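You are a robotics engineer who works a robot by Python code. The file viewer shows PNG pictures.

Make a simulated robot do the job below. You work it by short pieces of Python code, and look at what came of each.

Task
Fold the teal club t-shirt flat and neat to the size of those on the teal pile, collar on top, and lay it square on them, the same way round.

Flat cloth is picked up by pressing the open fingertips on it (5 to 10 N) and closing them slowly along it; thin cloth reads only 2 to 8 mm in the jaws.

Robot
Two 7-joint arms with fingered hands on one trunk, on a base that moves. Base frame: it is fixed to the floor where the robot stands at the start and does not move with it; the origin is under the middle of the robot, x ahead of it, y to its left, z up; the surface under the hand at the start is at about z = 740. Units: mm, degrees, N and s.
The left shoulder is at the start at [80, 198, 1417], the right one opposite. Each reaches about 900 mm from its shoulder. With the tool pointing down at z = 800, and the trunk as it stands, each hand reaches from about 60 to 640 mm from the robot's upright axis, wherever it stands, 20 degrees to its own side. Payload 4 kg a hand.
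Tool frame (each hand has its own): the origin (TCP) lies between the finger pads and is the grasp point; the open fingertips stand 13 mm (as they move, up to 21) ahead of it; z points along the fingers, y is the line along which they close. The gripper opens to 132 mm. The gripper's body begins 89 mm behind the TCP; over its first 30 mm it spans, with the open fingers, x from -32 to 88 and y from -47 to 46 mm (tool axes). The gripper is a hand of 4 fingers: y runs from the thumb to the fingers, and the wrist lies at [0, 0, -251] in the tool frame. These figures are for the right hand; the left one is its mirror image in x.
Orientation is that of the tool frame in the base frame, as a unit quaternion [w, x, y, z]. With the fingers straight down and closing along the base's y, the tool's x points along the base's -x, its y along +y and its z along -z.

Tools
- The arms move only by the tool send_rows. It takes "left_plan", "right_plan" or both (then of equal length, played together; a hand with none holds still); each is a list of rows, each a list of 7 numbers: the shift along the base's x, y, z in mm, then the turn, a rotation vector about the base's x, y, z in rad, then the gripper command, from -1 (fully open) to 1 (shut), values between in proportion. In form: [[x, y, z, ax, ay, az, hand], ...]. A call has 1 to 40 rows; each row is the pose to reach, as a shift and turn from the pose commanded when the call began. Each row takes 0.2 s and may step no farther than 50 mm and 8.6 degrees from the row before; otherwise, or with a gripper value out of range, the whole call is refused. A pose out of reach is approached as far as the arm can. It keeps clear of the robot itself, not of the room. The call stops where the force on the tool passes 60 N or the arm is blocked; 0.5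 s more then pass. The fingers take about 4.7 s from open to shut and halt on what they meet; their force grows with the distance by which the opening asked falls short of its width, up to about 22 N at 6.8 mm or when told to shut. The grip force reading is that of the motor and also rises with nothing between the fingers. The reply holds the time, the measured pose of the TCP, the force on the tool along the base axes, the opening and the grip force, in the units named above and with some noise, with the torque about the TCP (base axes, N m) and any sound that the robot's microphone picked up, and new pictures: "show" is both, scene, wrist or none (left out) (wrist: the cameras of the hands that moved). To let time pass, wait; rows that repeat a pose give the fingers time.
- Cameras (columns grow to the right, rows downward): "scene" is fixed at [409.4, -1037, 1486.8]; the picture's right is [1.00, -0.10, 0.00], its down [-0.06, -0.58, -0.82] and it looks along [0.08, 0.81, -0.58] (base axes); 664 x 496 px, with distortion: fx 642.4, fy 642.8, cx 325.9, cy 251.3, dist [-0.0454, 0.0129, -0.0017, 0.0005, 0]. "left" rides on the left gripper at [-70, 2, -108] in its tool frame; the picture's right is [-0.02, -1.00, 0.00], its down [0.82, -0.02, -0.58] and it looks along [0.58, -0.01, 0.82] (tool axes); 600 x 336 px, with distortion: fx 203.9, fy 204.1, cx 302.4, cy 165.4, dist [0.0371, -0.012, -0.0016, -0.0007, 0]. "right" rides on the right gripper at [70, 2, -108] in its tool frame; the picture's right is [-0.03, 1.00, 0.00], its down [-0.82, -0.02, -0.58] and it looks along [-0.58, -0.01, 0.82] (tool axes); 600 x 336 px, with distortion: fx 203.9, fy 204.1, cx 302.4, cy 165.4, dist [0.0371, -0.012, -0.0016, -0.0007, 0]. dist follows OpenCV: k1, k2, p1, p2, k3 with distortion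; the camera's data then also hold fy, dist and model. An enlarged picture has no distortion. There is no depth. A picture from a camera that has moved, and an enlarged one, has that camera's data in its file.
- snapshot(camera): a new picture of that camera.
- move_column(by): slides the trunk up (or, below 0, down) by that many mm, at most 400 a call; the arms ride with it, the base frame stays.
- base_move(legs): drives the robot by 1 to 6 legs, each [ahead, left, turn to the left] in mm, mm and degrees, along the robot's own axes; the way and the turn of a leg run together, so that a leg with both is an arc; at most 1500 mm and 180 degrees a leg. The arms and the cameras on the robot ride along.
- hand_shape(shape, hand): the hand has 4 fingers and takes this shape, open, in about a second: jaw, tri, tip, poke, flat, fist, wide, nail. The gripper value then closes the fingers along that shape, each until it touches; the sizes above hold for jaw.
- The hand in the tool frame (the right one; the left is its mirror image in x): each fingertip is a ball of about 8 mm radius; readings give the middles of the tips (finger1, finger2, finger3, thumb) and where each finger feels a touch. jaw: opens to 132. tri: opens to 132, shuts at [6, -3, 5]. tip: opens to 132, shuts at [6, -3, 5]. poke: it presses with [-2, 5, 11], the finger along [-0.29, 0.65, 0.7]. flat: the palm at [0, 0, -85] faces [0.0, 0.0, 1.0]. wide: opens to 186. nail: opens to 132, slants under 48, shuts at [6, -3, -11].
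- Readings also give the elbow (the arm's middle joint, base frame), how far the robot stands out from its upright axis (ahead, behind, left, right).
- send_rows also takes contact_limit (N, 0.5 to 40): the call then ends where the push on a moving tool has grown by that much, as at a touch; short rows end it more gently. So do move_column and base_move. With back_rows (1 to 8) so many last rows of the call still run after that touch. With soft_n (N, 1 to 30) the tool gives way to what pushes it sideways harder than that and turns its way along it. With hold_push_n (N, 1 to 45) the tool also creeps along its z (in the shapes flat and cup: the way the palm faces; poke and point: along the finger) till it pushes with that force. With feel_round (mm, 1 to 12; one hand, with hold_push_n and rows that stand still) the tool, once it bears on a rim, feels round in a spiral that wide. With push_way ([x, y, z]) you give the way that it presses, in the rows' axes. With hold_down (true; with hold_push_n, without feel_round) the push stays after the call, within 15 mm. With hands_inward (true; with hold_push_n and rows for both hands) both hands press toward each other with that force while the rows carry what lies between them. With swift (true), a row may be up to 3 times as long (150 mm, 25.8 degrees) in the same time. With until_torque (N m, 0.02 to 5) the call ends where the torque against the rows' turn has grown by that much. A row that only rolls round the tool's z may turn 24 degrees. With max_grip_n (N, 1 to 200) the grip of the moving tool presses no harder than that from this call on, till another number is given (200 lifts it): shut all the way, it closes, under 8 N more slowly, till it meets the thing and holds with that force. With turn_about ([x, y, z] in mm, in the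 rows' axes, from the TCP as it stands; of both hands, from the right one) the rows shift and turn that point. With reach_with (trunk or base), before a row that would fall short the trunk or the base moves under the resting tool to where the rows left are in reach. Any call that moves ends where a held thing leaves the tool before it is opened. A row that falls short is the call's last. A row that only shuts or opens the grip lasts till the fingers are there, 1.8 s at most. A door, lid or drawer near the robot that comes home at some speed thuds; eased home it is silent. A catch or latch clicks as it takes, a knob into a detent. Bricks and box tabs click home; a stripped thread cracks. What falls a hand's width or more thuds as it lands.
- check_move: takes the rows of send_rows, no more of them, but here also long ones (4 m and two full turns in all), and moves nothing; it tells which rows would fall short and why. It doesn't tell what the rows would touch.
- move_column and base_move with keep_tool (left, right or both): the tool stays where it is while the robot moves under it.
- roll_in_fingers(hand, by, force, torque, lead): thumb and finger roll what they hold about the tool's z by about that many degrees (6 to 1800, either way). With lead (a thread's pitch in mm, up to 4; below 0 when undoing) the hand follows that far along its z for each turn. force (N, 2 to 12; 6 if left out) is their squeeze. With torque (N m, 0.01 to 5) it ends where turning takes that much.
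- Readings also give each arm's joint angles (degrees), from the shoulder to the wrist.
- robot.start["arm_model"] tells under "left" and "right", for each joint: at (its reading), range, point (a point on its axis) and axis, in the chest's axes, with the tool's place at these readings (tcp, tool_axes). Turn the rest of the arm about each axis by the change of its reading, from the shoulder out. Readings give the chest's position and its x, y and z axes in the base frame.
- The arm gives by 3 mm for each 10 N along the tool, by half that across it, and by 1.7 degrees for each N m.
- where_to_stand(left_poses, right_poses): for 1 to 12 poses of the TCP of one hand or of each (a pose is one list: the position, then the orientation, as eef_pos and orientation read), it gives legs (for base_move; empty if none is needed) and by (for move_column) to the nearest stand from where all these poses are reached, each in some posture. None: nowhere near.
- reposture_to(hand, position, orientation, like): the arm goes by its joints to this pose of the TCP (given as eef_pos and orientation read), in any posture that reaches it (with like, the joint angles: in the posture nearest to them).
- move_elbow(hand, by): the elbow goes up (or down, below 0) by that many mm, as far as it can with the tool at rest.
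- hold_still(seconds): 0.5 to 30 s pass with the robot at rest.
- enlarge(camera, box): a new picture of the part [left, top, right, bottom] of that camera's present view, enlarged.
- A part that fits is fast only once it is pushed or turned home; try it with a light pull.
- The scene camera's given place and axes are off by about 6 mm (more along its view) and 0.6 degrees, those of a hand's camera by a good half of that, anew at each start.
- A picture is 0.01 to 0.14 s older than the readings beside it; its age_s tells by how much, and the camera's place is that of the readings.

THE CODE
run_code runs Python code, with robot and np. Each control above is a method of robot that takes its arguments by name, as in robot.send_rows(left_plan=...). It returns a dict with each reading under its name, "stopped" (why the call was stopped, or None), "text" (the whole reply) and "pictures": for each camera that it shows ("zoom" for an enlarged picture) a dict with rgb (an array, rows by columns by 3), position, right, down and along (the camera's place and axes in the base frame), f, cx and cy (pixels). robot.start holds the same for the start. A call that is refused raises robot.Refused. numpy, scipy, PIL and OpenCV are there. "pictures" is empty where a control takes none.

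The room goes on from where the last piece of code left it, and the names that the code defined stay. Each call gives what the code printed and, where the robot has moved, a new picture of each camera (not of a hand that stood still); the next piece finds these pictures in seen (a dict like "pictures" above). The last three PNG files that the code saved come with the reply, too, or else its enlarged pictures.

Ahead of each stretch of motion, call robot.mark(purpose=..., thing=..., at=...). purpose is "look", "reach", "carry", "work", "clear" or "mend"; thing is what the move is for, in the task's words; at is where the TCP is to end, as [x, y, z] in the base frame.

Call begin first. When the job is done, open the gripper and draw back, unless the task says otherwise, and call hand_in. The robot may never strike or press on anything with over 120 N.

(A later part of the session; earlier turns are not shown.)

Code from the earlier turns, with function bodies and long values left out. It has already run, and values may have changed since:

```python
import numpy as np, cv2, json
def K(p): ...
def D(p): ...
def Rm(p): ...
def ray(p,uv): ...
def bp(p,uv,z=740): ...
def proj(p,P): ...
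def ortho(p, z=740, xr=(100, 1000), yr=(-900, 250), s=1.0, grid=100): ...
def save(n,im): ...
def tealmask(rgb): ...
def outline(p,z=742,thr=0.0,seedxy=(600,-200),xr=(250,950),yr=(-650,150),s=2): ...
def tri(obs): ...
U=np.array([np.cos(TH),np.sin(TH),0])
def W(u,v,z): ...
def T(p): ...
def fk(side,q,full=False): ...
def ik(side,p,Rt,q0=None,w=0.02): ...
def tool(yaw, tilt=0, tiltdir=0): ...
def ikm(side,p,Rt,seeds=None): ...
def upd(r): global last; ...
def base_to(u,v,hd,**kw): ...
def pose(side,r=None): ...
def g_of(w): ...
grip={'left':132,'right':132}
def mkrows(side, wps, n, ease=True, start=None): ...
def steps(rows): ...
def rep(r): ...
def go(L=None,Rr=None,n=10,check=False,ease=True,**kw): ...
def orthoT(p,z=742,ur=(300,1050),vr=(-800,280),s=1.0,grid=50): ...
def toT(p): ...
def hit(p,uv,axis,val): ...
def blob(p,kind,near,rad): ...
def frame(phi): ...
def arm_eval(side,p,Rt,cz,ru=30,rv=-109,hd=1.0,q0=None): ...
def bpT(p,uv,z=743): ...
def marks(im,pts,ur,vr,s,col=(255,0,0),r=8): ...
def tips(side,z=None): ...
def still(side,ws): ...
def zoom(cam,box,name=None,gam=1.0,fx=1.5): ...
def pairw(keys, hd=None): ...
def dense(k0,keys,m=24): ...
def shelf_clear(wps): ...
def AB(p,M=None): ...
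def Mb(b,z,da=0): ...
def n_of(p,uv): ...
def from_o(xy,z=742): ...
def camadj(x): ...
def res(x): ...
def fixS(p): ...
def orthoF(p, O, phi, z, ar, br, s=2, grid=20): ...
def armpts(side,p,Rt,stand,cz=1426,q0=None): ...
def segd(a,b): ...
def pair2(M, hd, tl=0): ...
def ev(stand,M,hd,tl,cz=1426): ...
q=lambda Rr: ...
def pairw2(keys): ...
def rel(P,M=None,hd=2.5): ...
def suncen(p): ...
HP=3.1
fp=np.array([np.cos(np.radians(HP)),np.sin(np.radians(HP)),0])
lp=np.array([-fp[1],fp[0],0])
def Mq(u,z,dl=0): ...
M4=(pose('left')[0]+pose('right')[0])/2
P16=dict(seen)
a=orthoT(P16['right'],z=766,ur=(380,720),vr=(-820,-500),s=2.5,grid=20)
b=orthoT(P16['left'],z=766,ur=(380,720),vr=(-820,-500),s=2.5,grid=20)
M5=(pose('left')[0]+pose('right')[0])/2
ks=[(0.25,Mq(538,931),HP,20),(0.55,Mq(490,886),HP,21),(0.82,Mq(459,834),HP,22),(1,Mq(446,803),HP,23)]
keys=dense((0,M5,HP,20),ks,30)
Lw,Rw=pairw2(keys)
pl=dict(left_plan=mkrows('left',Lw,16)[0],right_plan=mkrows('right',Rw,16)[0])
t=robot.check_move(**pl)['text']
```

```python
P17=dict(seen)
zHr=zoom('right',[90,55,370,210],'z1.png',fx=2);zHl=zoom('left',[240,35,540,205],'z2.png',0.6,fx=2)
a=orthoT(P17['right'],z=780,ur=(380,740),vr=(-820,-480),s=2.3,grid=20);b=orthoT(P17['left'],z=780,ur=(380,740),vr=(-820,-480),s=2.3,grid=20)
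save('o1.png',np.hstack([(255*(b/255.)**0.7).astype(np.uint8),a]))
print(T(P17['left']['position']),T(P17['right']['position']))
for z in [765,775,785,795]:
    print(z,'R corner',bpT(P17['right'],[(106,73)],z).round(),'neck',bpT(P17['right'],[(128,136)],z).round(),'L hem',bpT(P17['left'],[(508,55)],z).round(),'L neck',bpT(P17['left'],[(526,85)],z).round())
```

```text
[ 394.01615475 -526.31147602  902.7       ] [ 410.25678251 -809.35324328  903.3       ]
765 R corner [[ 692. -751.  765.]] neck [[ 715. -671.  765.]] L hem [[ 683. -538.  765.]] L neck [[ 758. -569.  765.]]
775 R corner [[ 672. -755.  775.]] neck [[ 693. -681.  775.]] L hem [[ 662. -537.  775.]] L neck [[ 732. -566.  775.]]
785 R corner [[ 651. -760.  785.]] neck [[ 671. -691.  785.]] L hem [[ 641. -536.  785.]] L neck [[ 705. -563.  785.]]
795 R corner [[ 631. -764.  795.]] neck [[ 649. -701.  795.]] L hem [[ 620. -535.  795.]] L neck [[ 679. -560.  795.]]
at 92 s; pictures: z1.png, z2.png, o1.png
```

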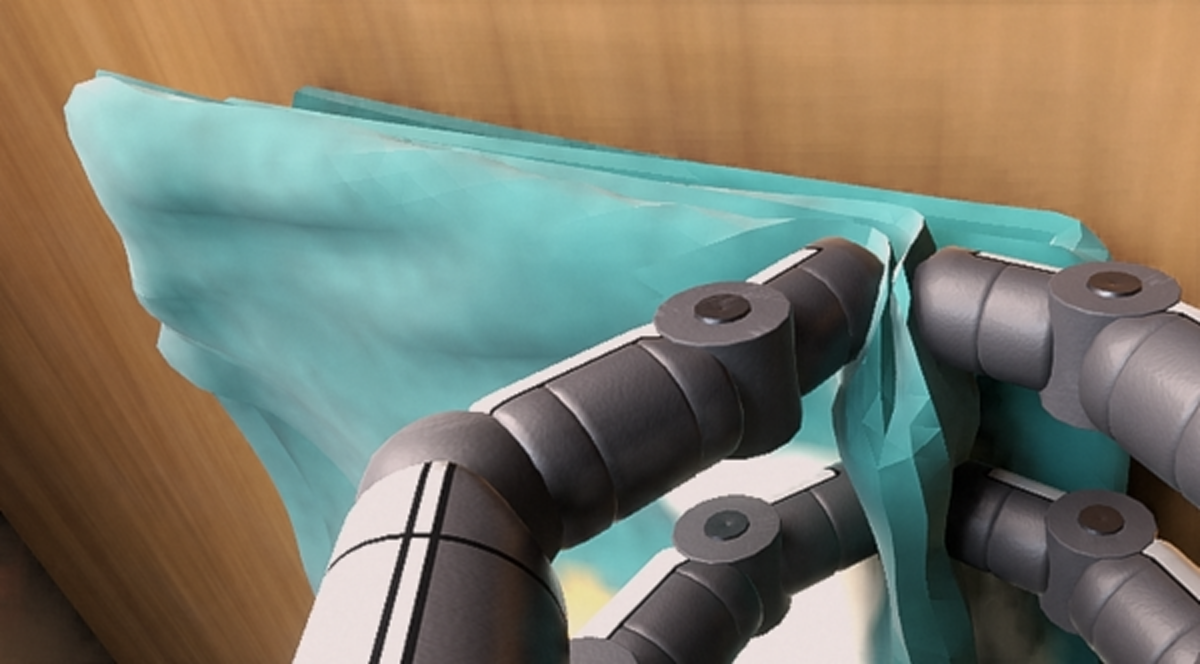

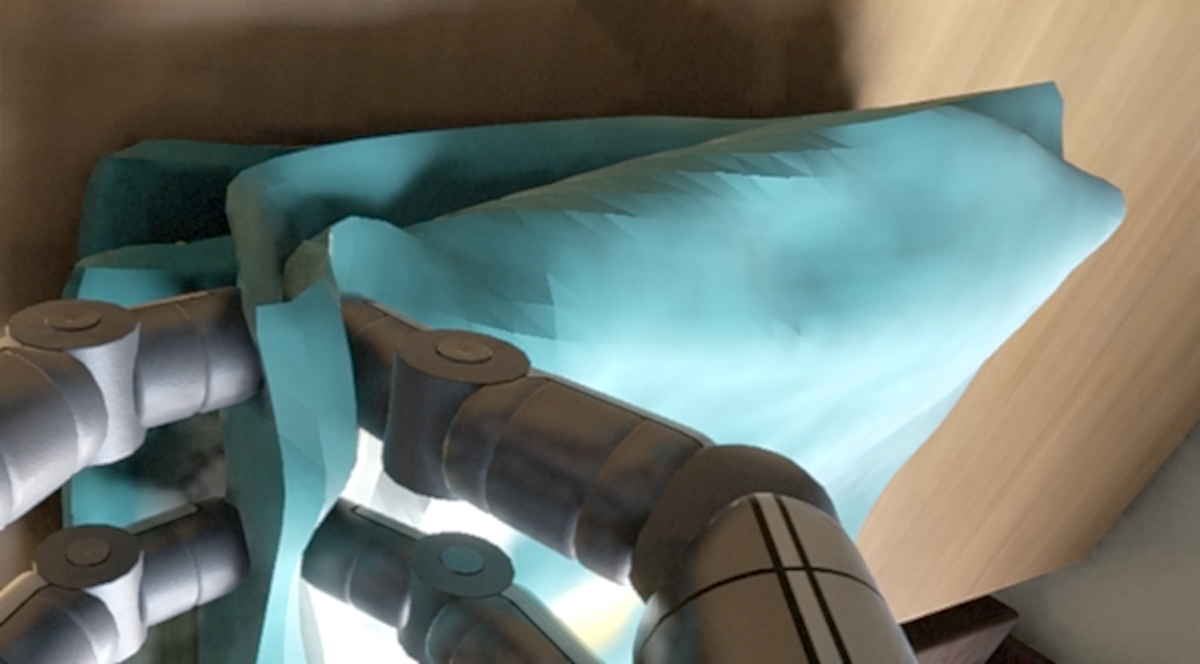

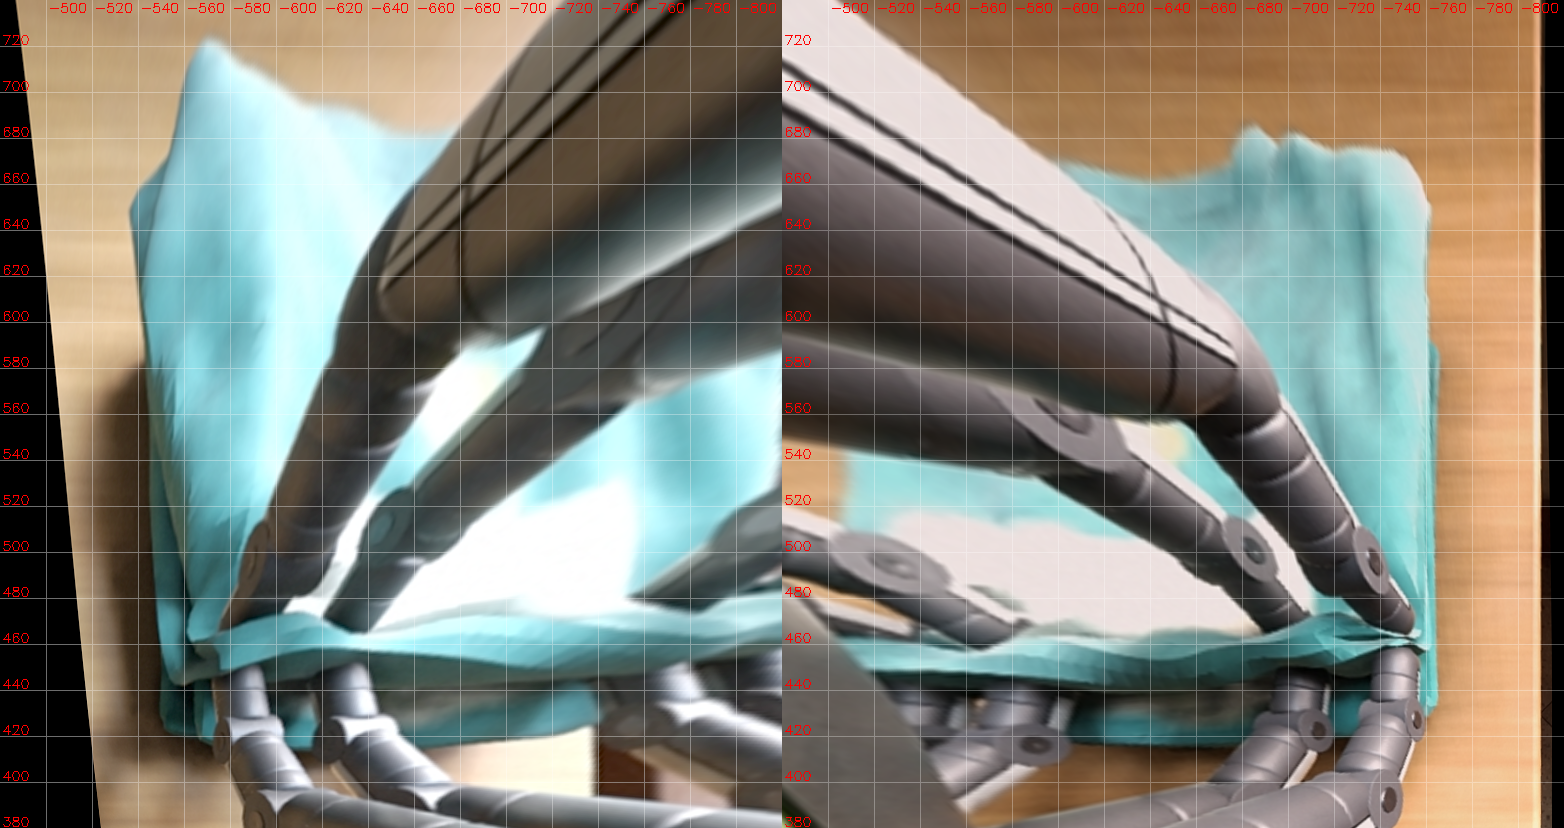

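```python
Lw,Rw=pairw2([(1,Mq(437,803,-2),HP,23,None)])
r=go(Lw,Rw,3)
keys=[(0.32,Mq(425,806,-2),HP,23,34),(0.56,Mq(402,819,-2),HP,22,52),(0.8,Mq(392,870,-2),HP,19,66),(1,Mq(400,930,-2),HP,15,80)]
Lw,Rw=pairw2(keys)
pl=dict(left_plan=mkrows('left',Lw,16,False)[0],right_plan=mkrows('right',Rw,16,False)[0])
t=robot.check_move(**pl)['text'];print(t.split('\n')[0],[steps(v) for v in pl.values()])
if 'every row is in reach' in t:
    robot.mark(purpose='clear',thing='teal club t-shirt',at=W(*Rw[-1][1]).round().tolist())
    r=go(Lw,Rw,16,ease=False)
```

```text
stopped: None clock 93.0
  left [ 434.4 -596.6  802.8] z [ 0.4   0.02 -0.92] x [ 0.05 -1.    0.  ] F [ 3.1 -0.1  3.1] w 13.3 gf 22.0 q [-62.  12.   4.  92. 119. 118.  19.]
  right [ 442.1 -739.7  802.4] z [ 0.4   0.02 -0.92] x [ 0.06 -1.   -0.  ] F [ 5.6 -1.   1.9] w 12.9 gf 22.2 q [ 30. -41.  41. 103. 162. 100. -62.]
  chest [  56. -439. 1293.]
  > left joints allow a turn about the tool's z of: [190.0, -150.0]
  > right joints allow a turn about the tool's z of: [230.0, -20.0]
every row is in reach [(np.float64(21.0), 1.3), (np.float64(21.0), 1.3)]
stopped: stopped in row 8 (right hand): the arm was blocked (arm near the robot's body); the commanded pose is now the measured one clock 95.0
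  left [ 413.5 -599.   807.8] z [ 0.38  0.03 -0.93] x [ 0.05 -1.   -0.01] F [ 0.9 -1.   1.2] w 46.9 gf 0.0 q [-64.  10.   5.  93. 117. 123.  18.]
  right [ 422.  -742.1  807.8] z [ 0.39  0.03 -0.92] x [ 0.06 -1.   -0.  ] F [ 1.5 -0.6 -3.3] w 46.9 gf 0.0 q [ 33. -42.  38. 109. 160. 104. -66.]
  chest [  56. -440. 1292.]
  > left joints allow a turn about the tool's z of: [190.0, -150.0]
  > right joints allow a turn about the tool's z of: [240.0, 0.0]
  > stops so far: 1
  > stopped in row 8 (right hand): the arm was blocked (arm near the robot's body); the commanded pose is now the measured one
at 95 s; pictures: scene, right, left
```

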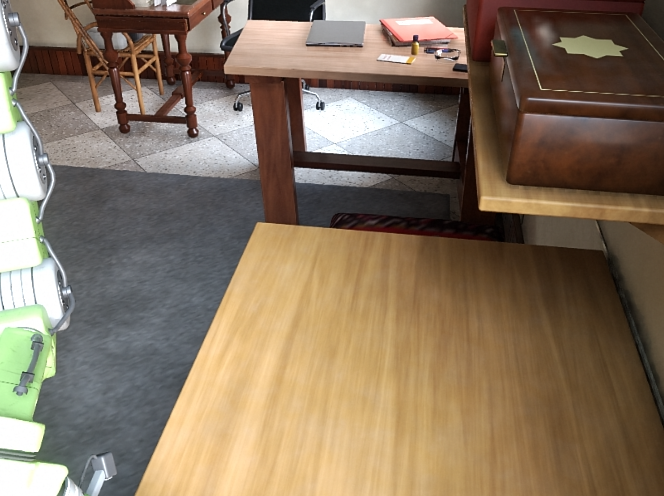

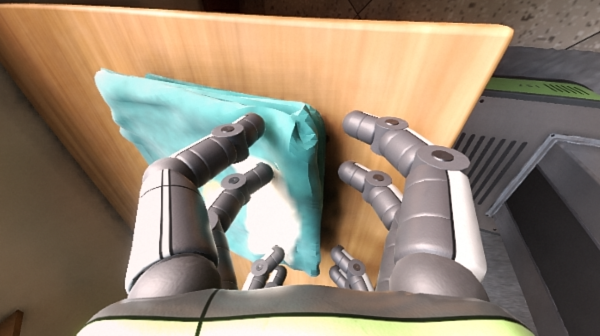

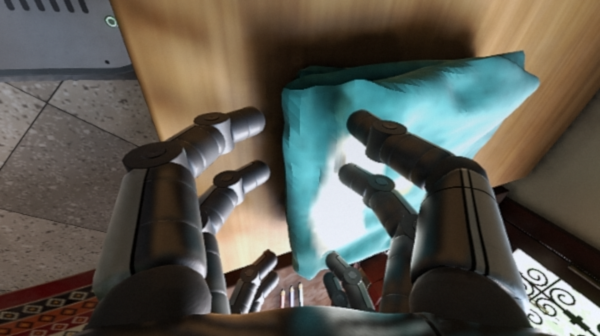

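```python
grip.update(left=47,right=47)
pL,RL=pose('left');pR,RR=pose('right')
Lw=[(0.3,pL+[3,0,35],tool(HP-90,19,HP),66),(1,(485,-545,960),tool(HP-90,6,HP),132)]
Rw=[(0.3,pR+[3,0,35],tool(HP-90,19,HP),66),(1,(500,-765,960),tool(HP-90,6,HP),132)]
pl=dict(left_plan=mkrows('left',Lw,15)[0],right_plan=mkrows('right',Rw,15)[0])
t=robot.check_move(**pl)['text'];print(t.split('\n')[0],[steps(v) for v in pl.values()])
if 'every row is in reach' in t:
    robot.mark(purpose='clear',thing='teal club t-shirt',at=W(*Rw[-1][1]).round().tolist())
    r=go(Lw,Rw,15)
```

```text
every row is in reach [(np.float64(17.7), 1.5), (np.float64(16.9), 1.5)]
stopped: None clock 99.2
  left [ 486.  -545.5  959.2] z [ 0.1   0.   -0.99] x [ 0.06 -1.    0.01] F [ 0.2 -0.3  0.7] w 131.9 gf 0.0 q [-44.   2.  60.  60. 104. 160. -27.]
  right [ 500.3 -764.4  960.7] z [ 0.11  0.01 -0.99] x [ 0.05 -1.   -0.  ] F [ 1.4 -2.2 -0.5] w 131.6 gf 0.1 q [ 23. -28.  83.  67. 115. 157. -91.]
  chest [  57. -440. 1296.]
  > left joints allow a turn about the tool's z of: [170.0, -200.0]
  > right joints allow a turn about the tool's z of: [270.0, -80.0]
  > stops so far: 1
at 99 s; pictures: scene, right, left
```

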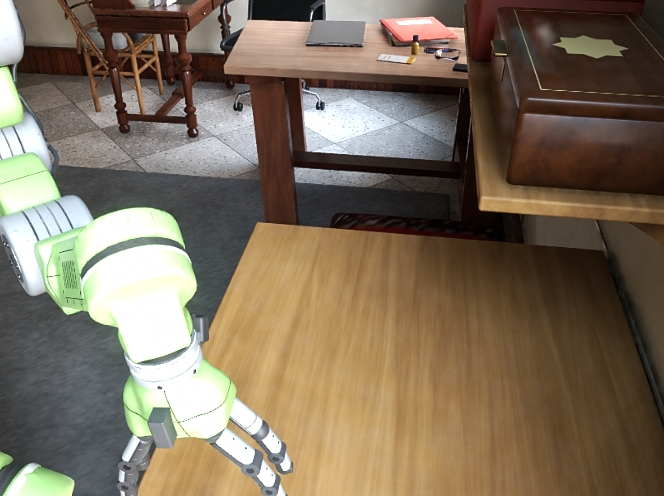

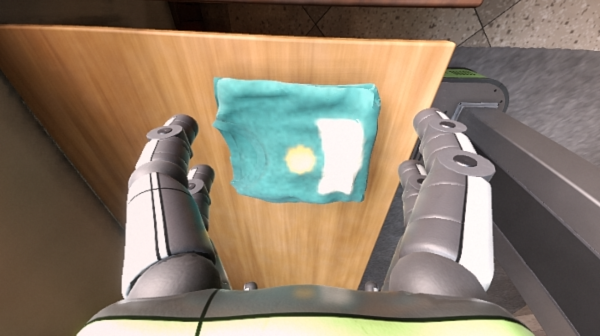

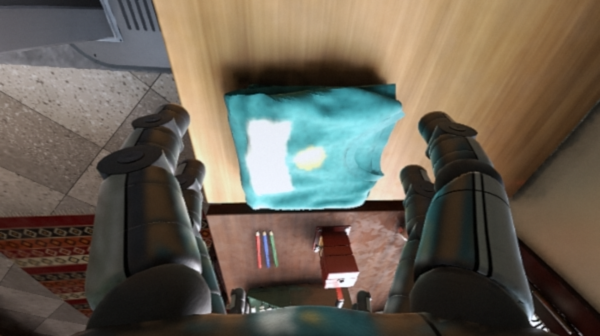

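```python
P18=dict(seen)
zIr=zoom('right',[190,62,410,215],'z1.png',1.1,fx=2);zIl=zoom('left',[205,70,425,222],'z2.png',0.75,fx=2)
ur,vr=(380,720),(-800,-500)
a=orthoT(zIr,z=785,ur=ur,vr=vr,s=2.6,grid=20);b=orthoT(zIl,z=785,ur=ur,vr=vr,s=2.6,grid=20)
pile=np.array([(412,-567),(634,-548),(647,-754),(418,-760)])
for im in (a,b): cv2.polylines(im,[np.c_[(vr[1]-pile[:,1])*2.6,(ur[1]-pile[:,0])*2.6].astype(np.int32)],True,(255,0,0),1)
save('o1.png',np.hstack([b,a]))
```

```text
at 99 s; pictures: z1.png, z2.png, o1.png
```

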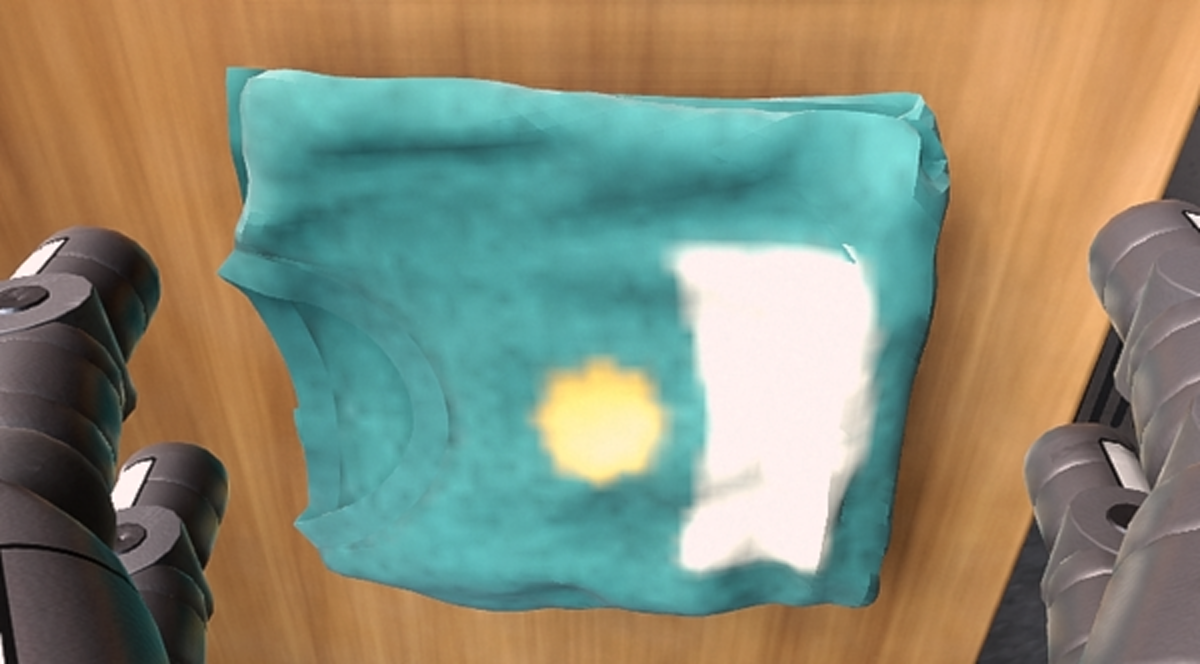

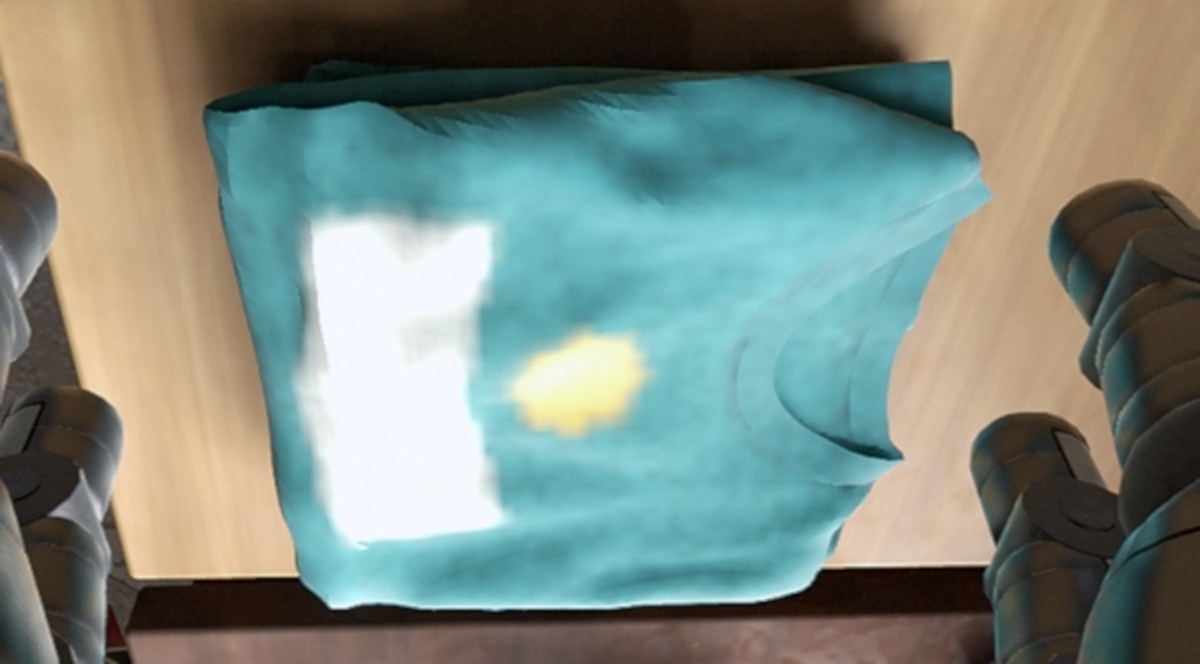

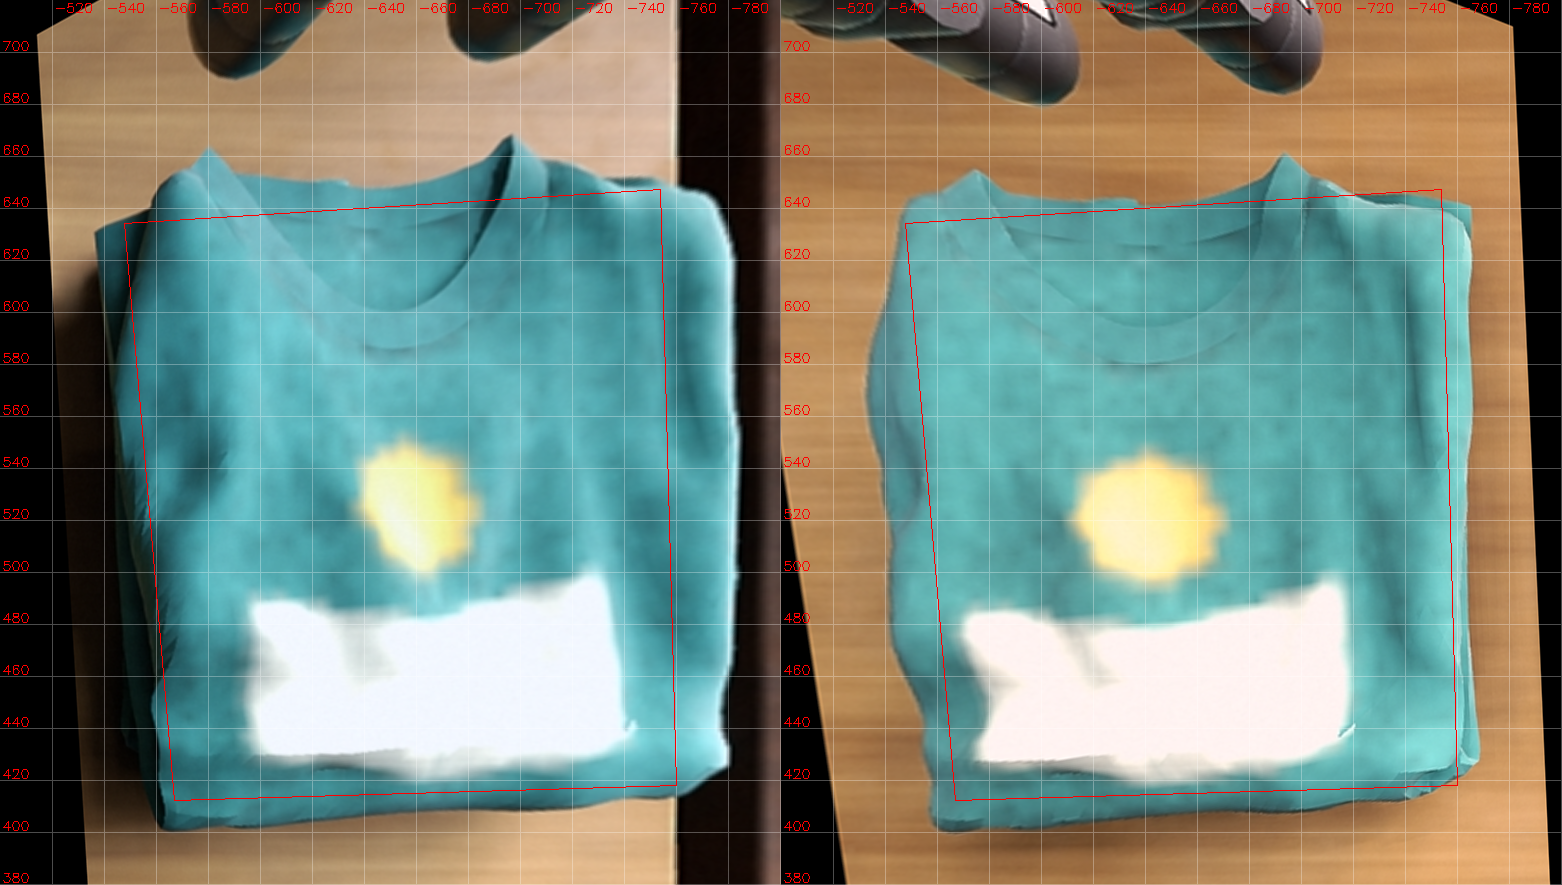

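```python
from scipy.ndimage import gaussian_filter as gf
def avgzoom(cam,box,n=4):
    zz=[robot.enlarge(camera=cam,box=box)['pictures']['zoom'] for _ in range(n)]
    z=dict(zz[0]);z['rgb']=np.mean([q['rgb'].astype(np.float32) for q in zz],0);return z
A=avgzoom('right',[205,72,390,210]);B=avgzoom('left',[218,78,410,216])
ur,vr=(395,675),(-785,-525)
def hp(im):
    g=np.log(im[...,1]+im[...,2]+10.);return gf(g,0.8)-gf(g,4)
# the left camera's small offset, found on the print
best=None;zs_=np.arange(770,826,1.0)
def sweep(du,win=7):
    out=[]
    B2=dict(B);B2['position']=B['position']+du*U
    for z in zs_:
        a=hp(orthoT(A,z,ur,vr,1,0));b=hp(orthoT(B2,z,ur,vr,1,0))
        out.append(gf(a*b,win)/np.sqrt(gf(a*a,win)*gf(b*b,win)+1e-12))
    return np.array(out)
sc={du:sweep(du) for du in [-6,-4,-2]}
for du,v in sc.items(): print(du,v.max(0)[40:-40,50:-50].mean())
vol=max(sc.values(),key=lambda v:v.max(0)[40:-40,50:-50].mean())
H=zs_[vol.argmax(0)];Cf=vol.max(0)
print('v:   ',list(range(-560,-761,-20)))
for u in range(640,409,-20):
    print(u,' '.join((f'{H[ur[1]-u,vr[1]-v]:5.0f}' if Cf[ur[1]-u,vr[1]-v]>0.5 else '    .') for v in range(-560,-761,-20)))
hm=cv2.applyColorMap(np.clip((H-775)/45*255,0,255).astype(np.uint8),cv2.COLORMAP_JET)[...,::-1].copy();hm[Cf<0.45]=0
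save('o1.png',cv2.resize(np.hstack([hm,np.clip(orthoT(A,799,ur,vr,1,0),0,255).astype(np.uint8),np.clip(orthoT(B,799,ur,vr,1,0),0,255).astype(np.uint8)]),None,fx=2,fy=2))
for nm,a,b in [('neck L',(147,262),(496,98)),('neck R',(109,136),(452,229)),('fold L',(436,302),(103,54)),('book mark',(425,125),(182,273))]:
    X,e=tri([(zIr,a),(zIl,b)]);print(nm,T(X).round(),e)
```

```text
code61:9: RuntimeWarning: invalid value encountered in log
  g=np.log(im[...,1]+im[...,2]+10.);return gf(g,0.8)-gf(g,4)
-6 nan
-4 nan
-2 nan
v:    [-560, -580, -600, -620, -640, -660, -680, -700, -720, -740, -760]
640     .     .     .   790   786   783     .     .     .     .     .
620     .     .   796   790   786   785     .     .     .     .     .
600     .     .     .   797     .   789     .     .     .     .     .
580     .     .     .   798   794   792   792   794     .     .     .
560     .     .     .   800   796   795   796   795     .     .     .
540     .     .     .   802     .   796   796   794     .     .     .
520     .     .     .   801   802   796   818   793     .     .     .
500     .     .     .   802   803   797   818   796     .     .     .
480     .     .     .   799   784   821   811   808     .     .     .
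460     .     .     .     .   799     .   808     .     .     .     .
440     .     .     .     .   789   770   770     .     .     .     .
420     .     .     .     .     .     .     .     .     .     .     .
neck L [ 655. -578.  791.] [3.5, 3.5]
neck R [ 663. -694.  787.] [3.3, 3.3]
fold L [ 402. -562.  787.] [0.5, 0.5]
book mark [ 443. -726.  803.] [0.7, 0.7]
at 99 s; pictures: o1.png
```

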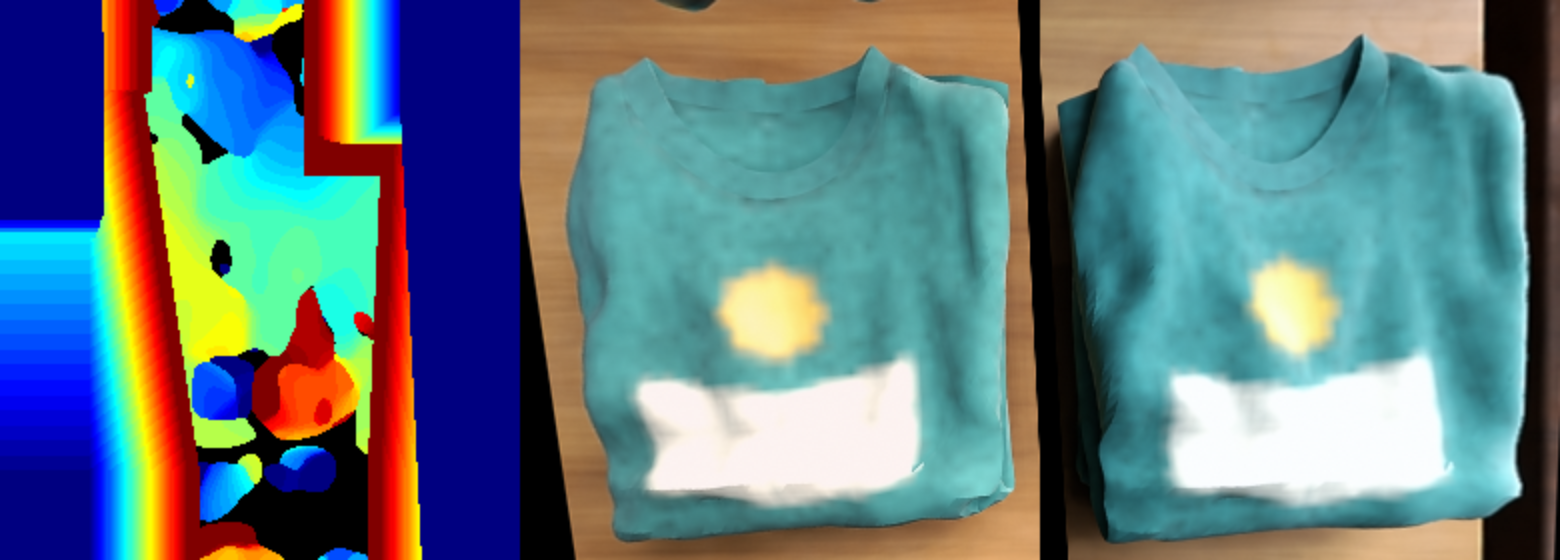

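```python
def hp(im):
    g=np.log(np.clip(im[...,1]+im[...,2],0,None)+10.);h=gf(g,0.8)-gf(g,3.5)
    return np.tanh(h/0.015)
sc={du:sweep(du,8) for du in [-6,-4,-2]}
for du,v in sc.items(): print(du,v.max(0)[40:-40,50:-50].mean())
vol=max(sc.values(),key=lambda v:v.max(0)[40:-40,50:-50].mean())
H=zs_[vol.argmax(0)];Cf=vol.max(0)
print('v:   ',list(range(-560,-761,-20)))
for u in range(640,409,-20):
    print(u,' '.join((f'{H[ur[1]-u,vr[1]-v]:5.0f}' if Cf[ur[1]-u,vr[1]-v]>0.45 else '    .') for v in range(-560,-761,-20)))
hm=cv2.applyColorMap(np.clip((H-775)/45*255,0,255).astype(np.uint8),cv2.COLORMAP_JET)[...,::-1].copy();hm[Cf<0.4]=0
save('o1.png',cv2.resize(np.hstack([hm,np.clip(orthoT(A,805,ur,vr,1,0),0,255).astype(np.uint8),np.clip(orthoT(B,805,ur,vr,1,0),0,255).astype(np.uint8)]),None,fx=2,fy=2))
```

```text
-6 0.5734299
-4 0.64419985
-2 0.597125
v:    [-560, -580, -600, -620, -640, -660, -680, -700, -720, -740, -760]
640     .     .   797   803   795     .   790   791     .     .     .
620   793     .     .     .     .     .     .     .   799   800     .
600     .     .     .     .     .   786   789   792   797   799   818
580   779   808   804   800   796   791   791   794   796   798   816
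560   778   807   804   801   797   795   796   795   795   798   816
540   778   807   803   802   796   796   796   795   795   798   814
520     .   805   802   802   803   796   818   793   796   797   801
500     .   802   800   802   804   797   795   795   797   797   800
480   797   804   803   800   799   798   796   798   798     .   800
460     .     .   799   800   800   800   798   799   800   799   798
440     .   813   797   770   791   777   770   818     .     .     .
420   805   778   776   790   791     .     .     .     .     .     .
at 99 s; pictures: o1.png
```

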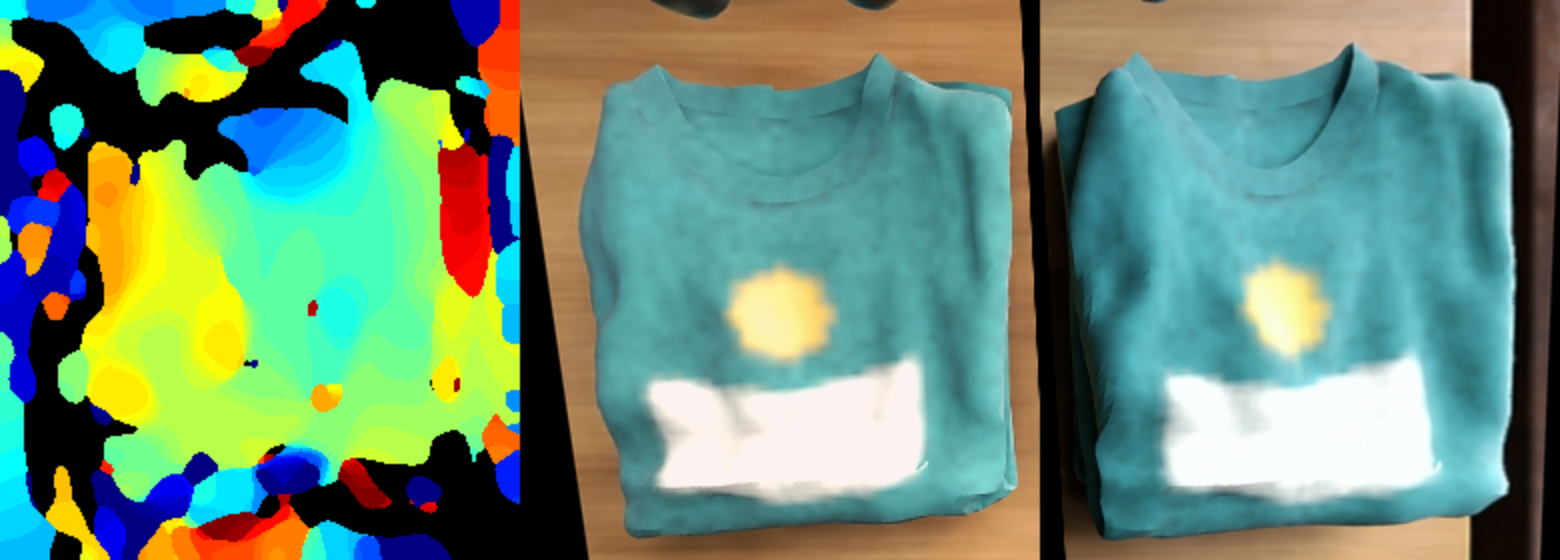

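Request:
hand_in()

```text
Handed in.
```

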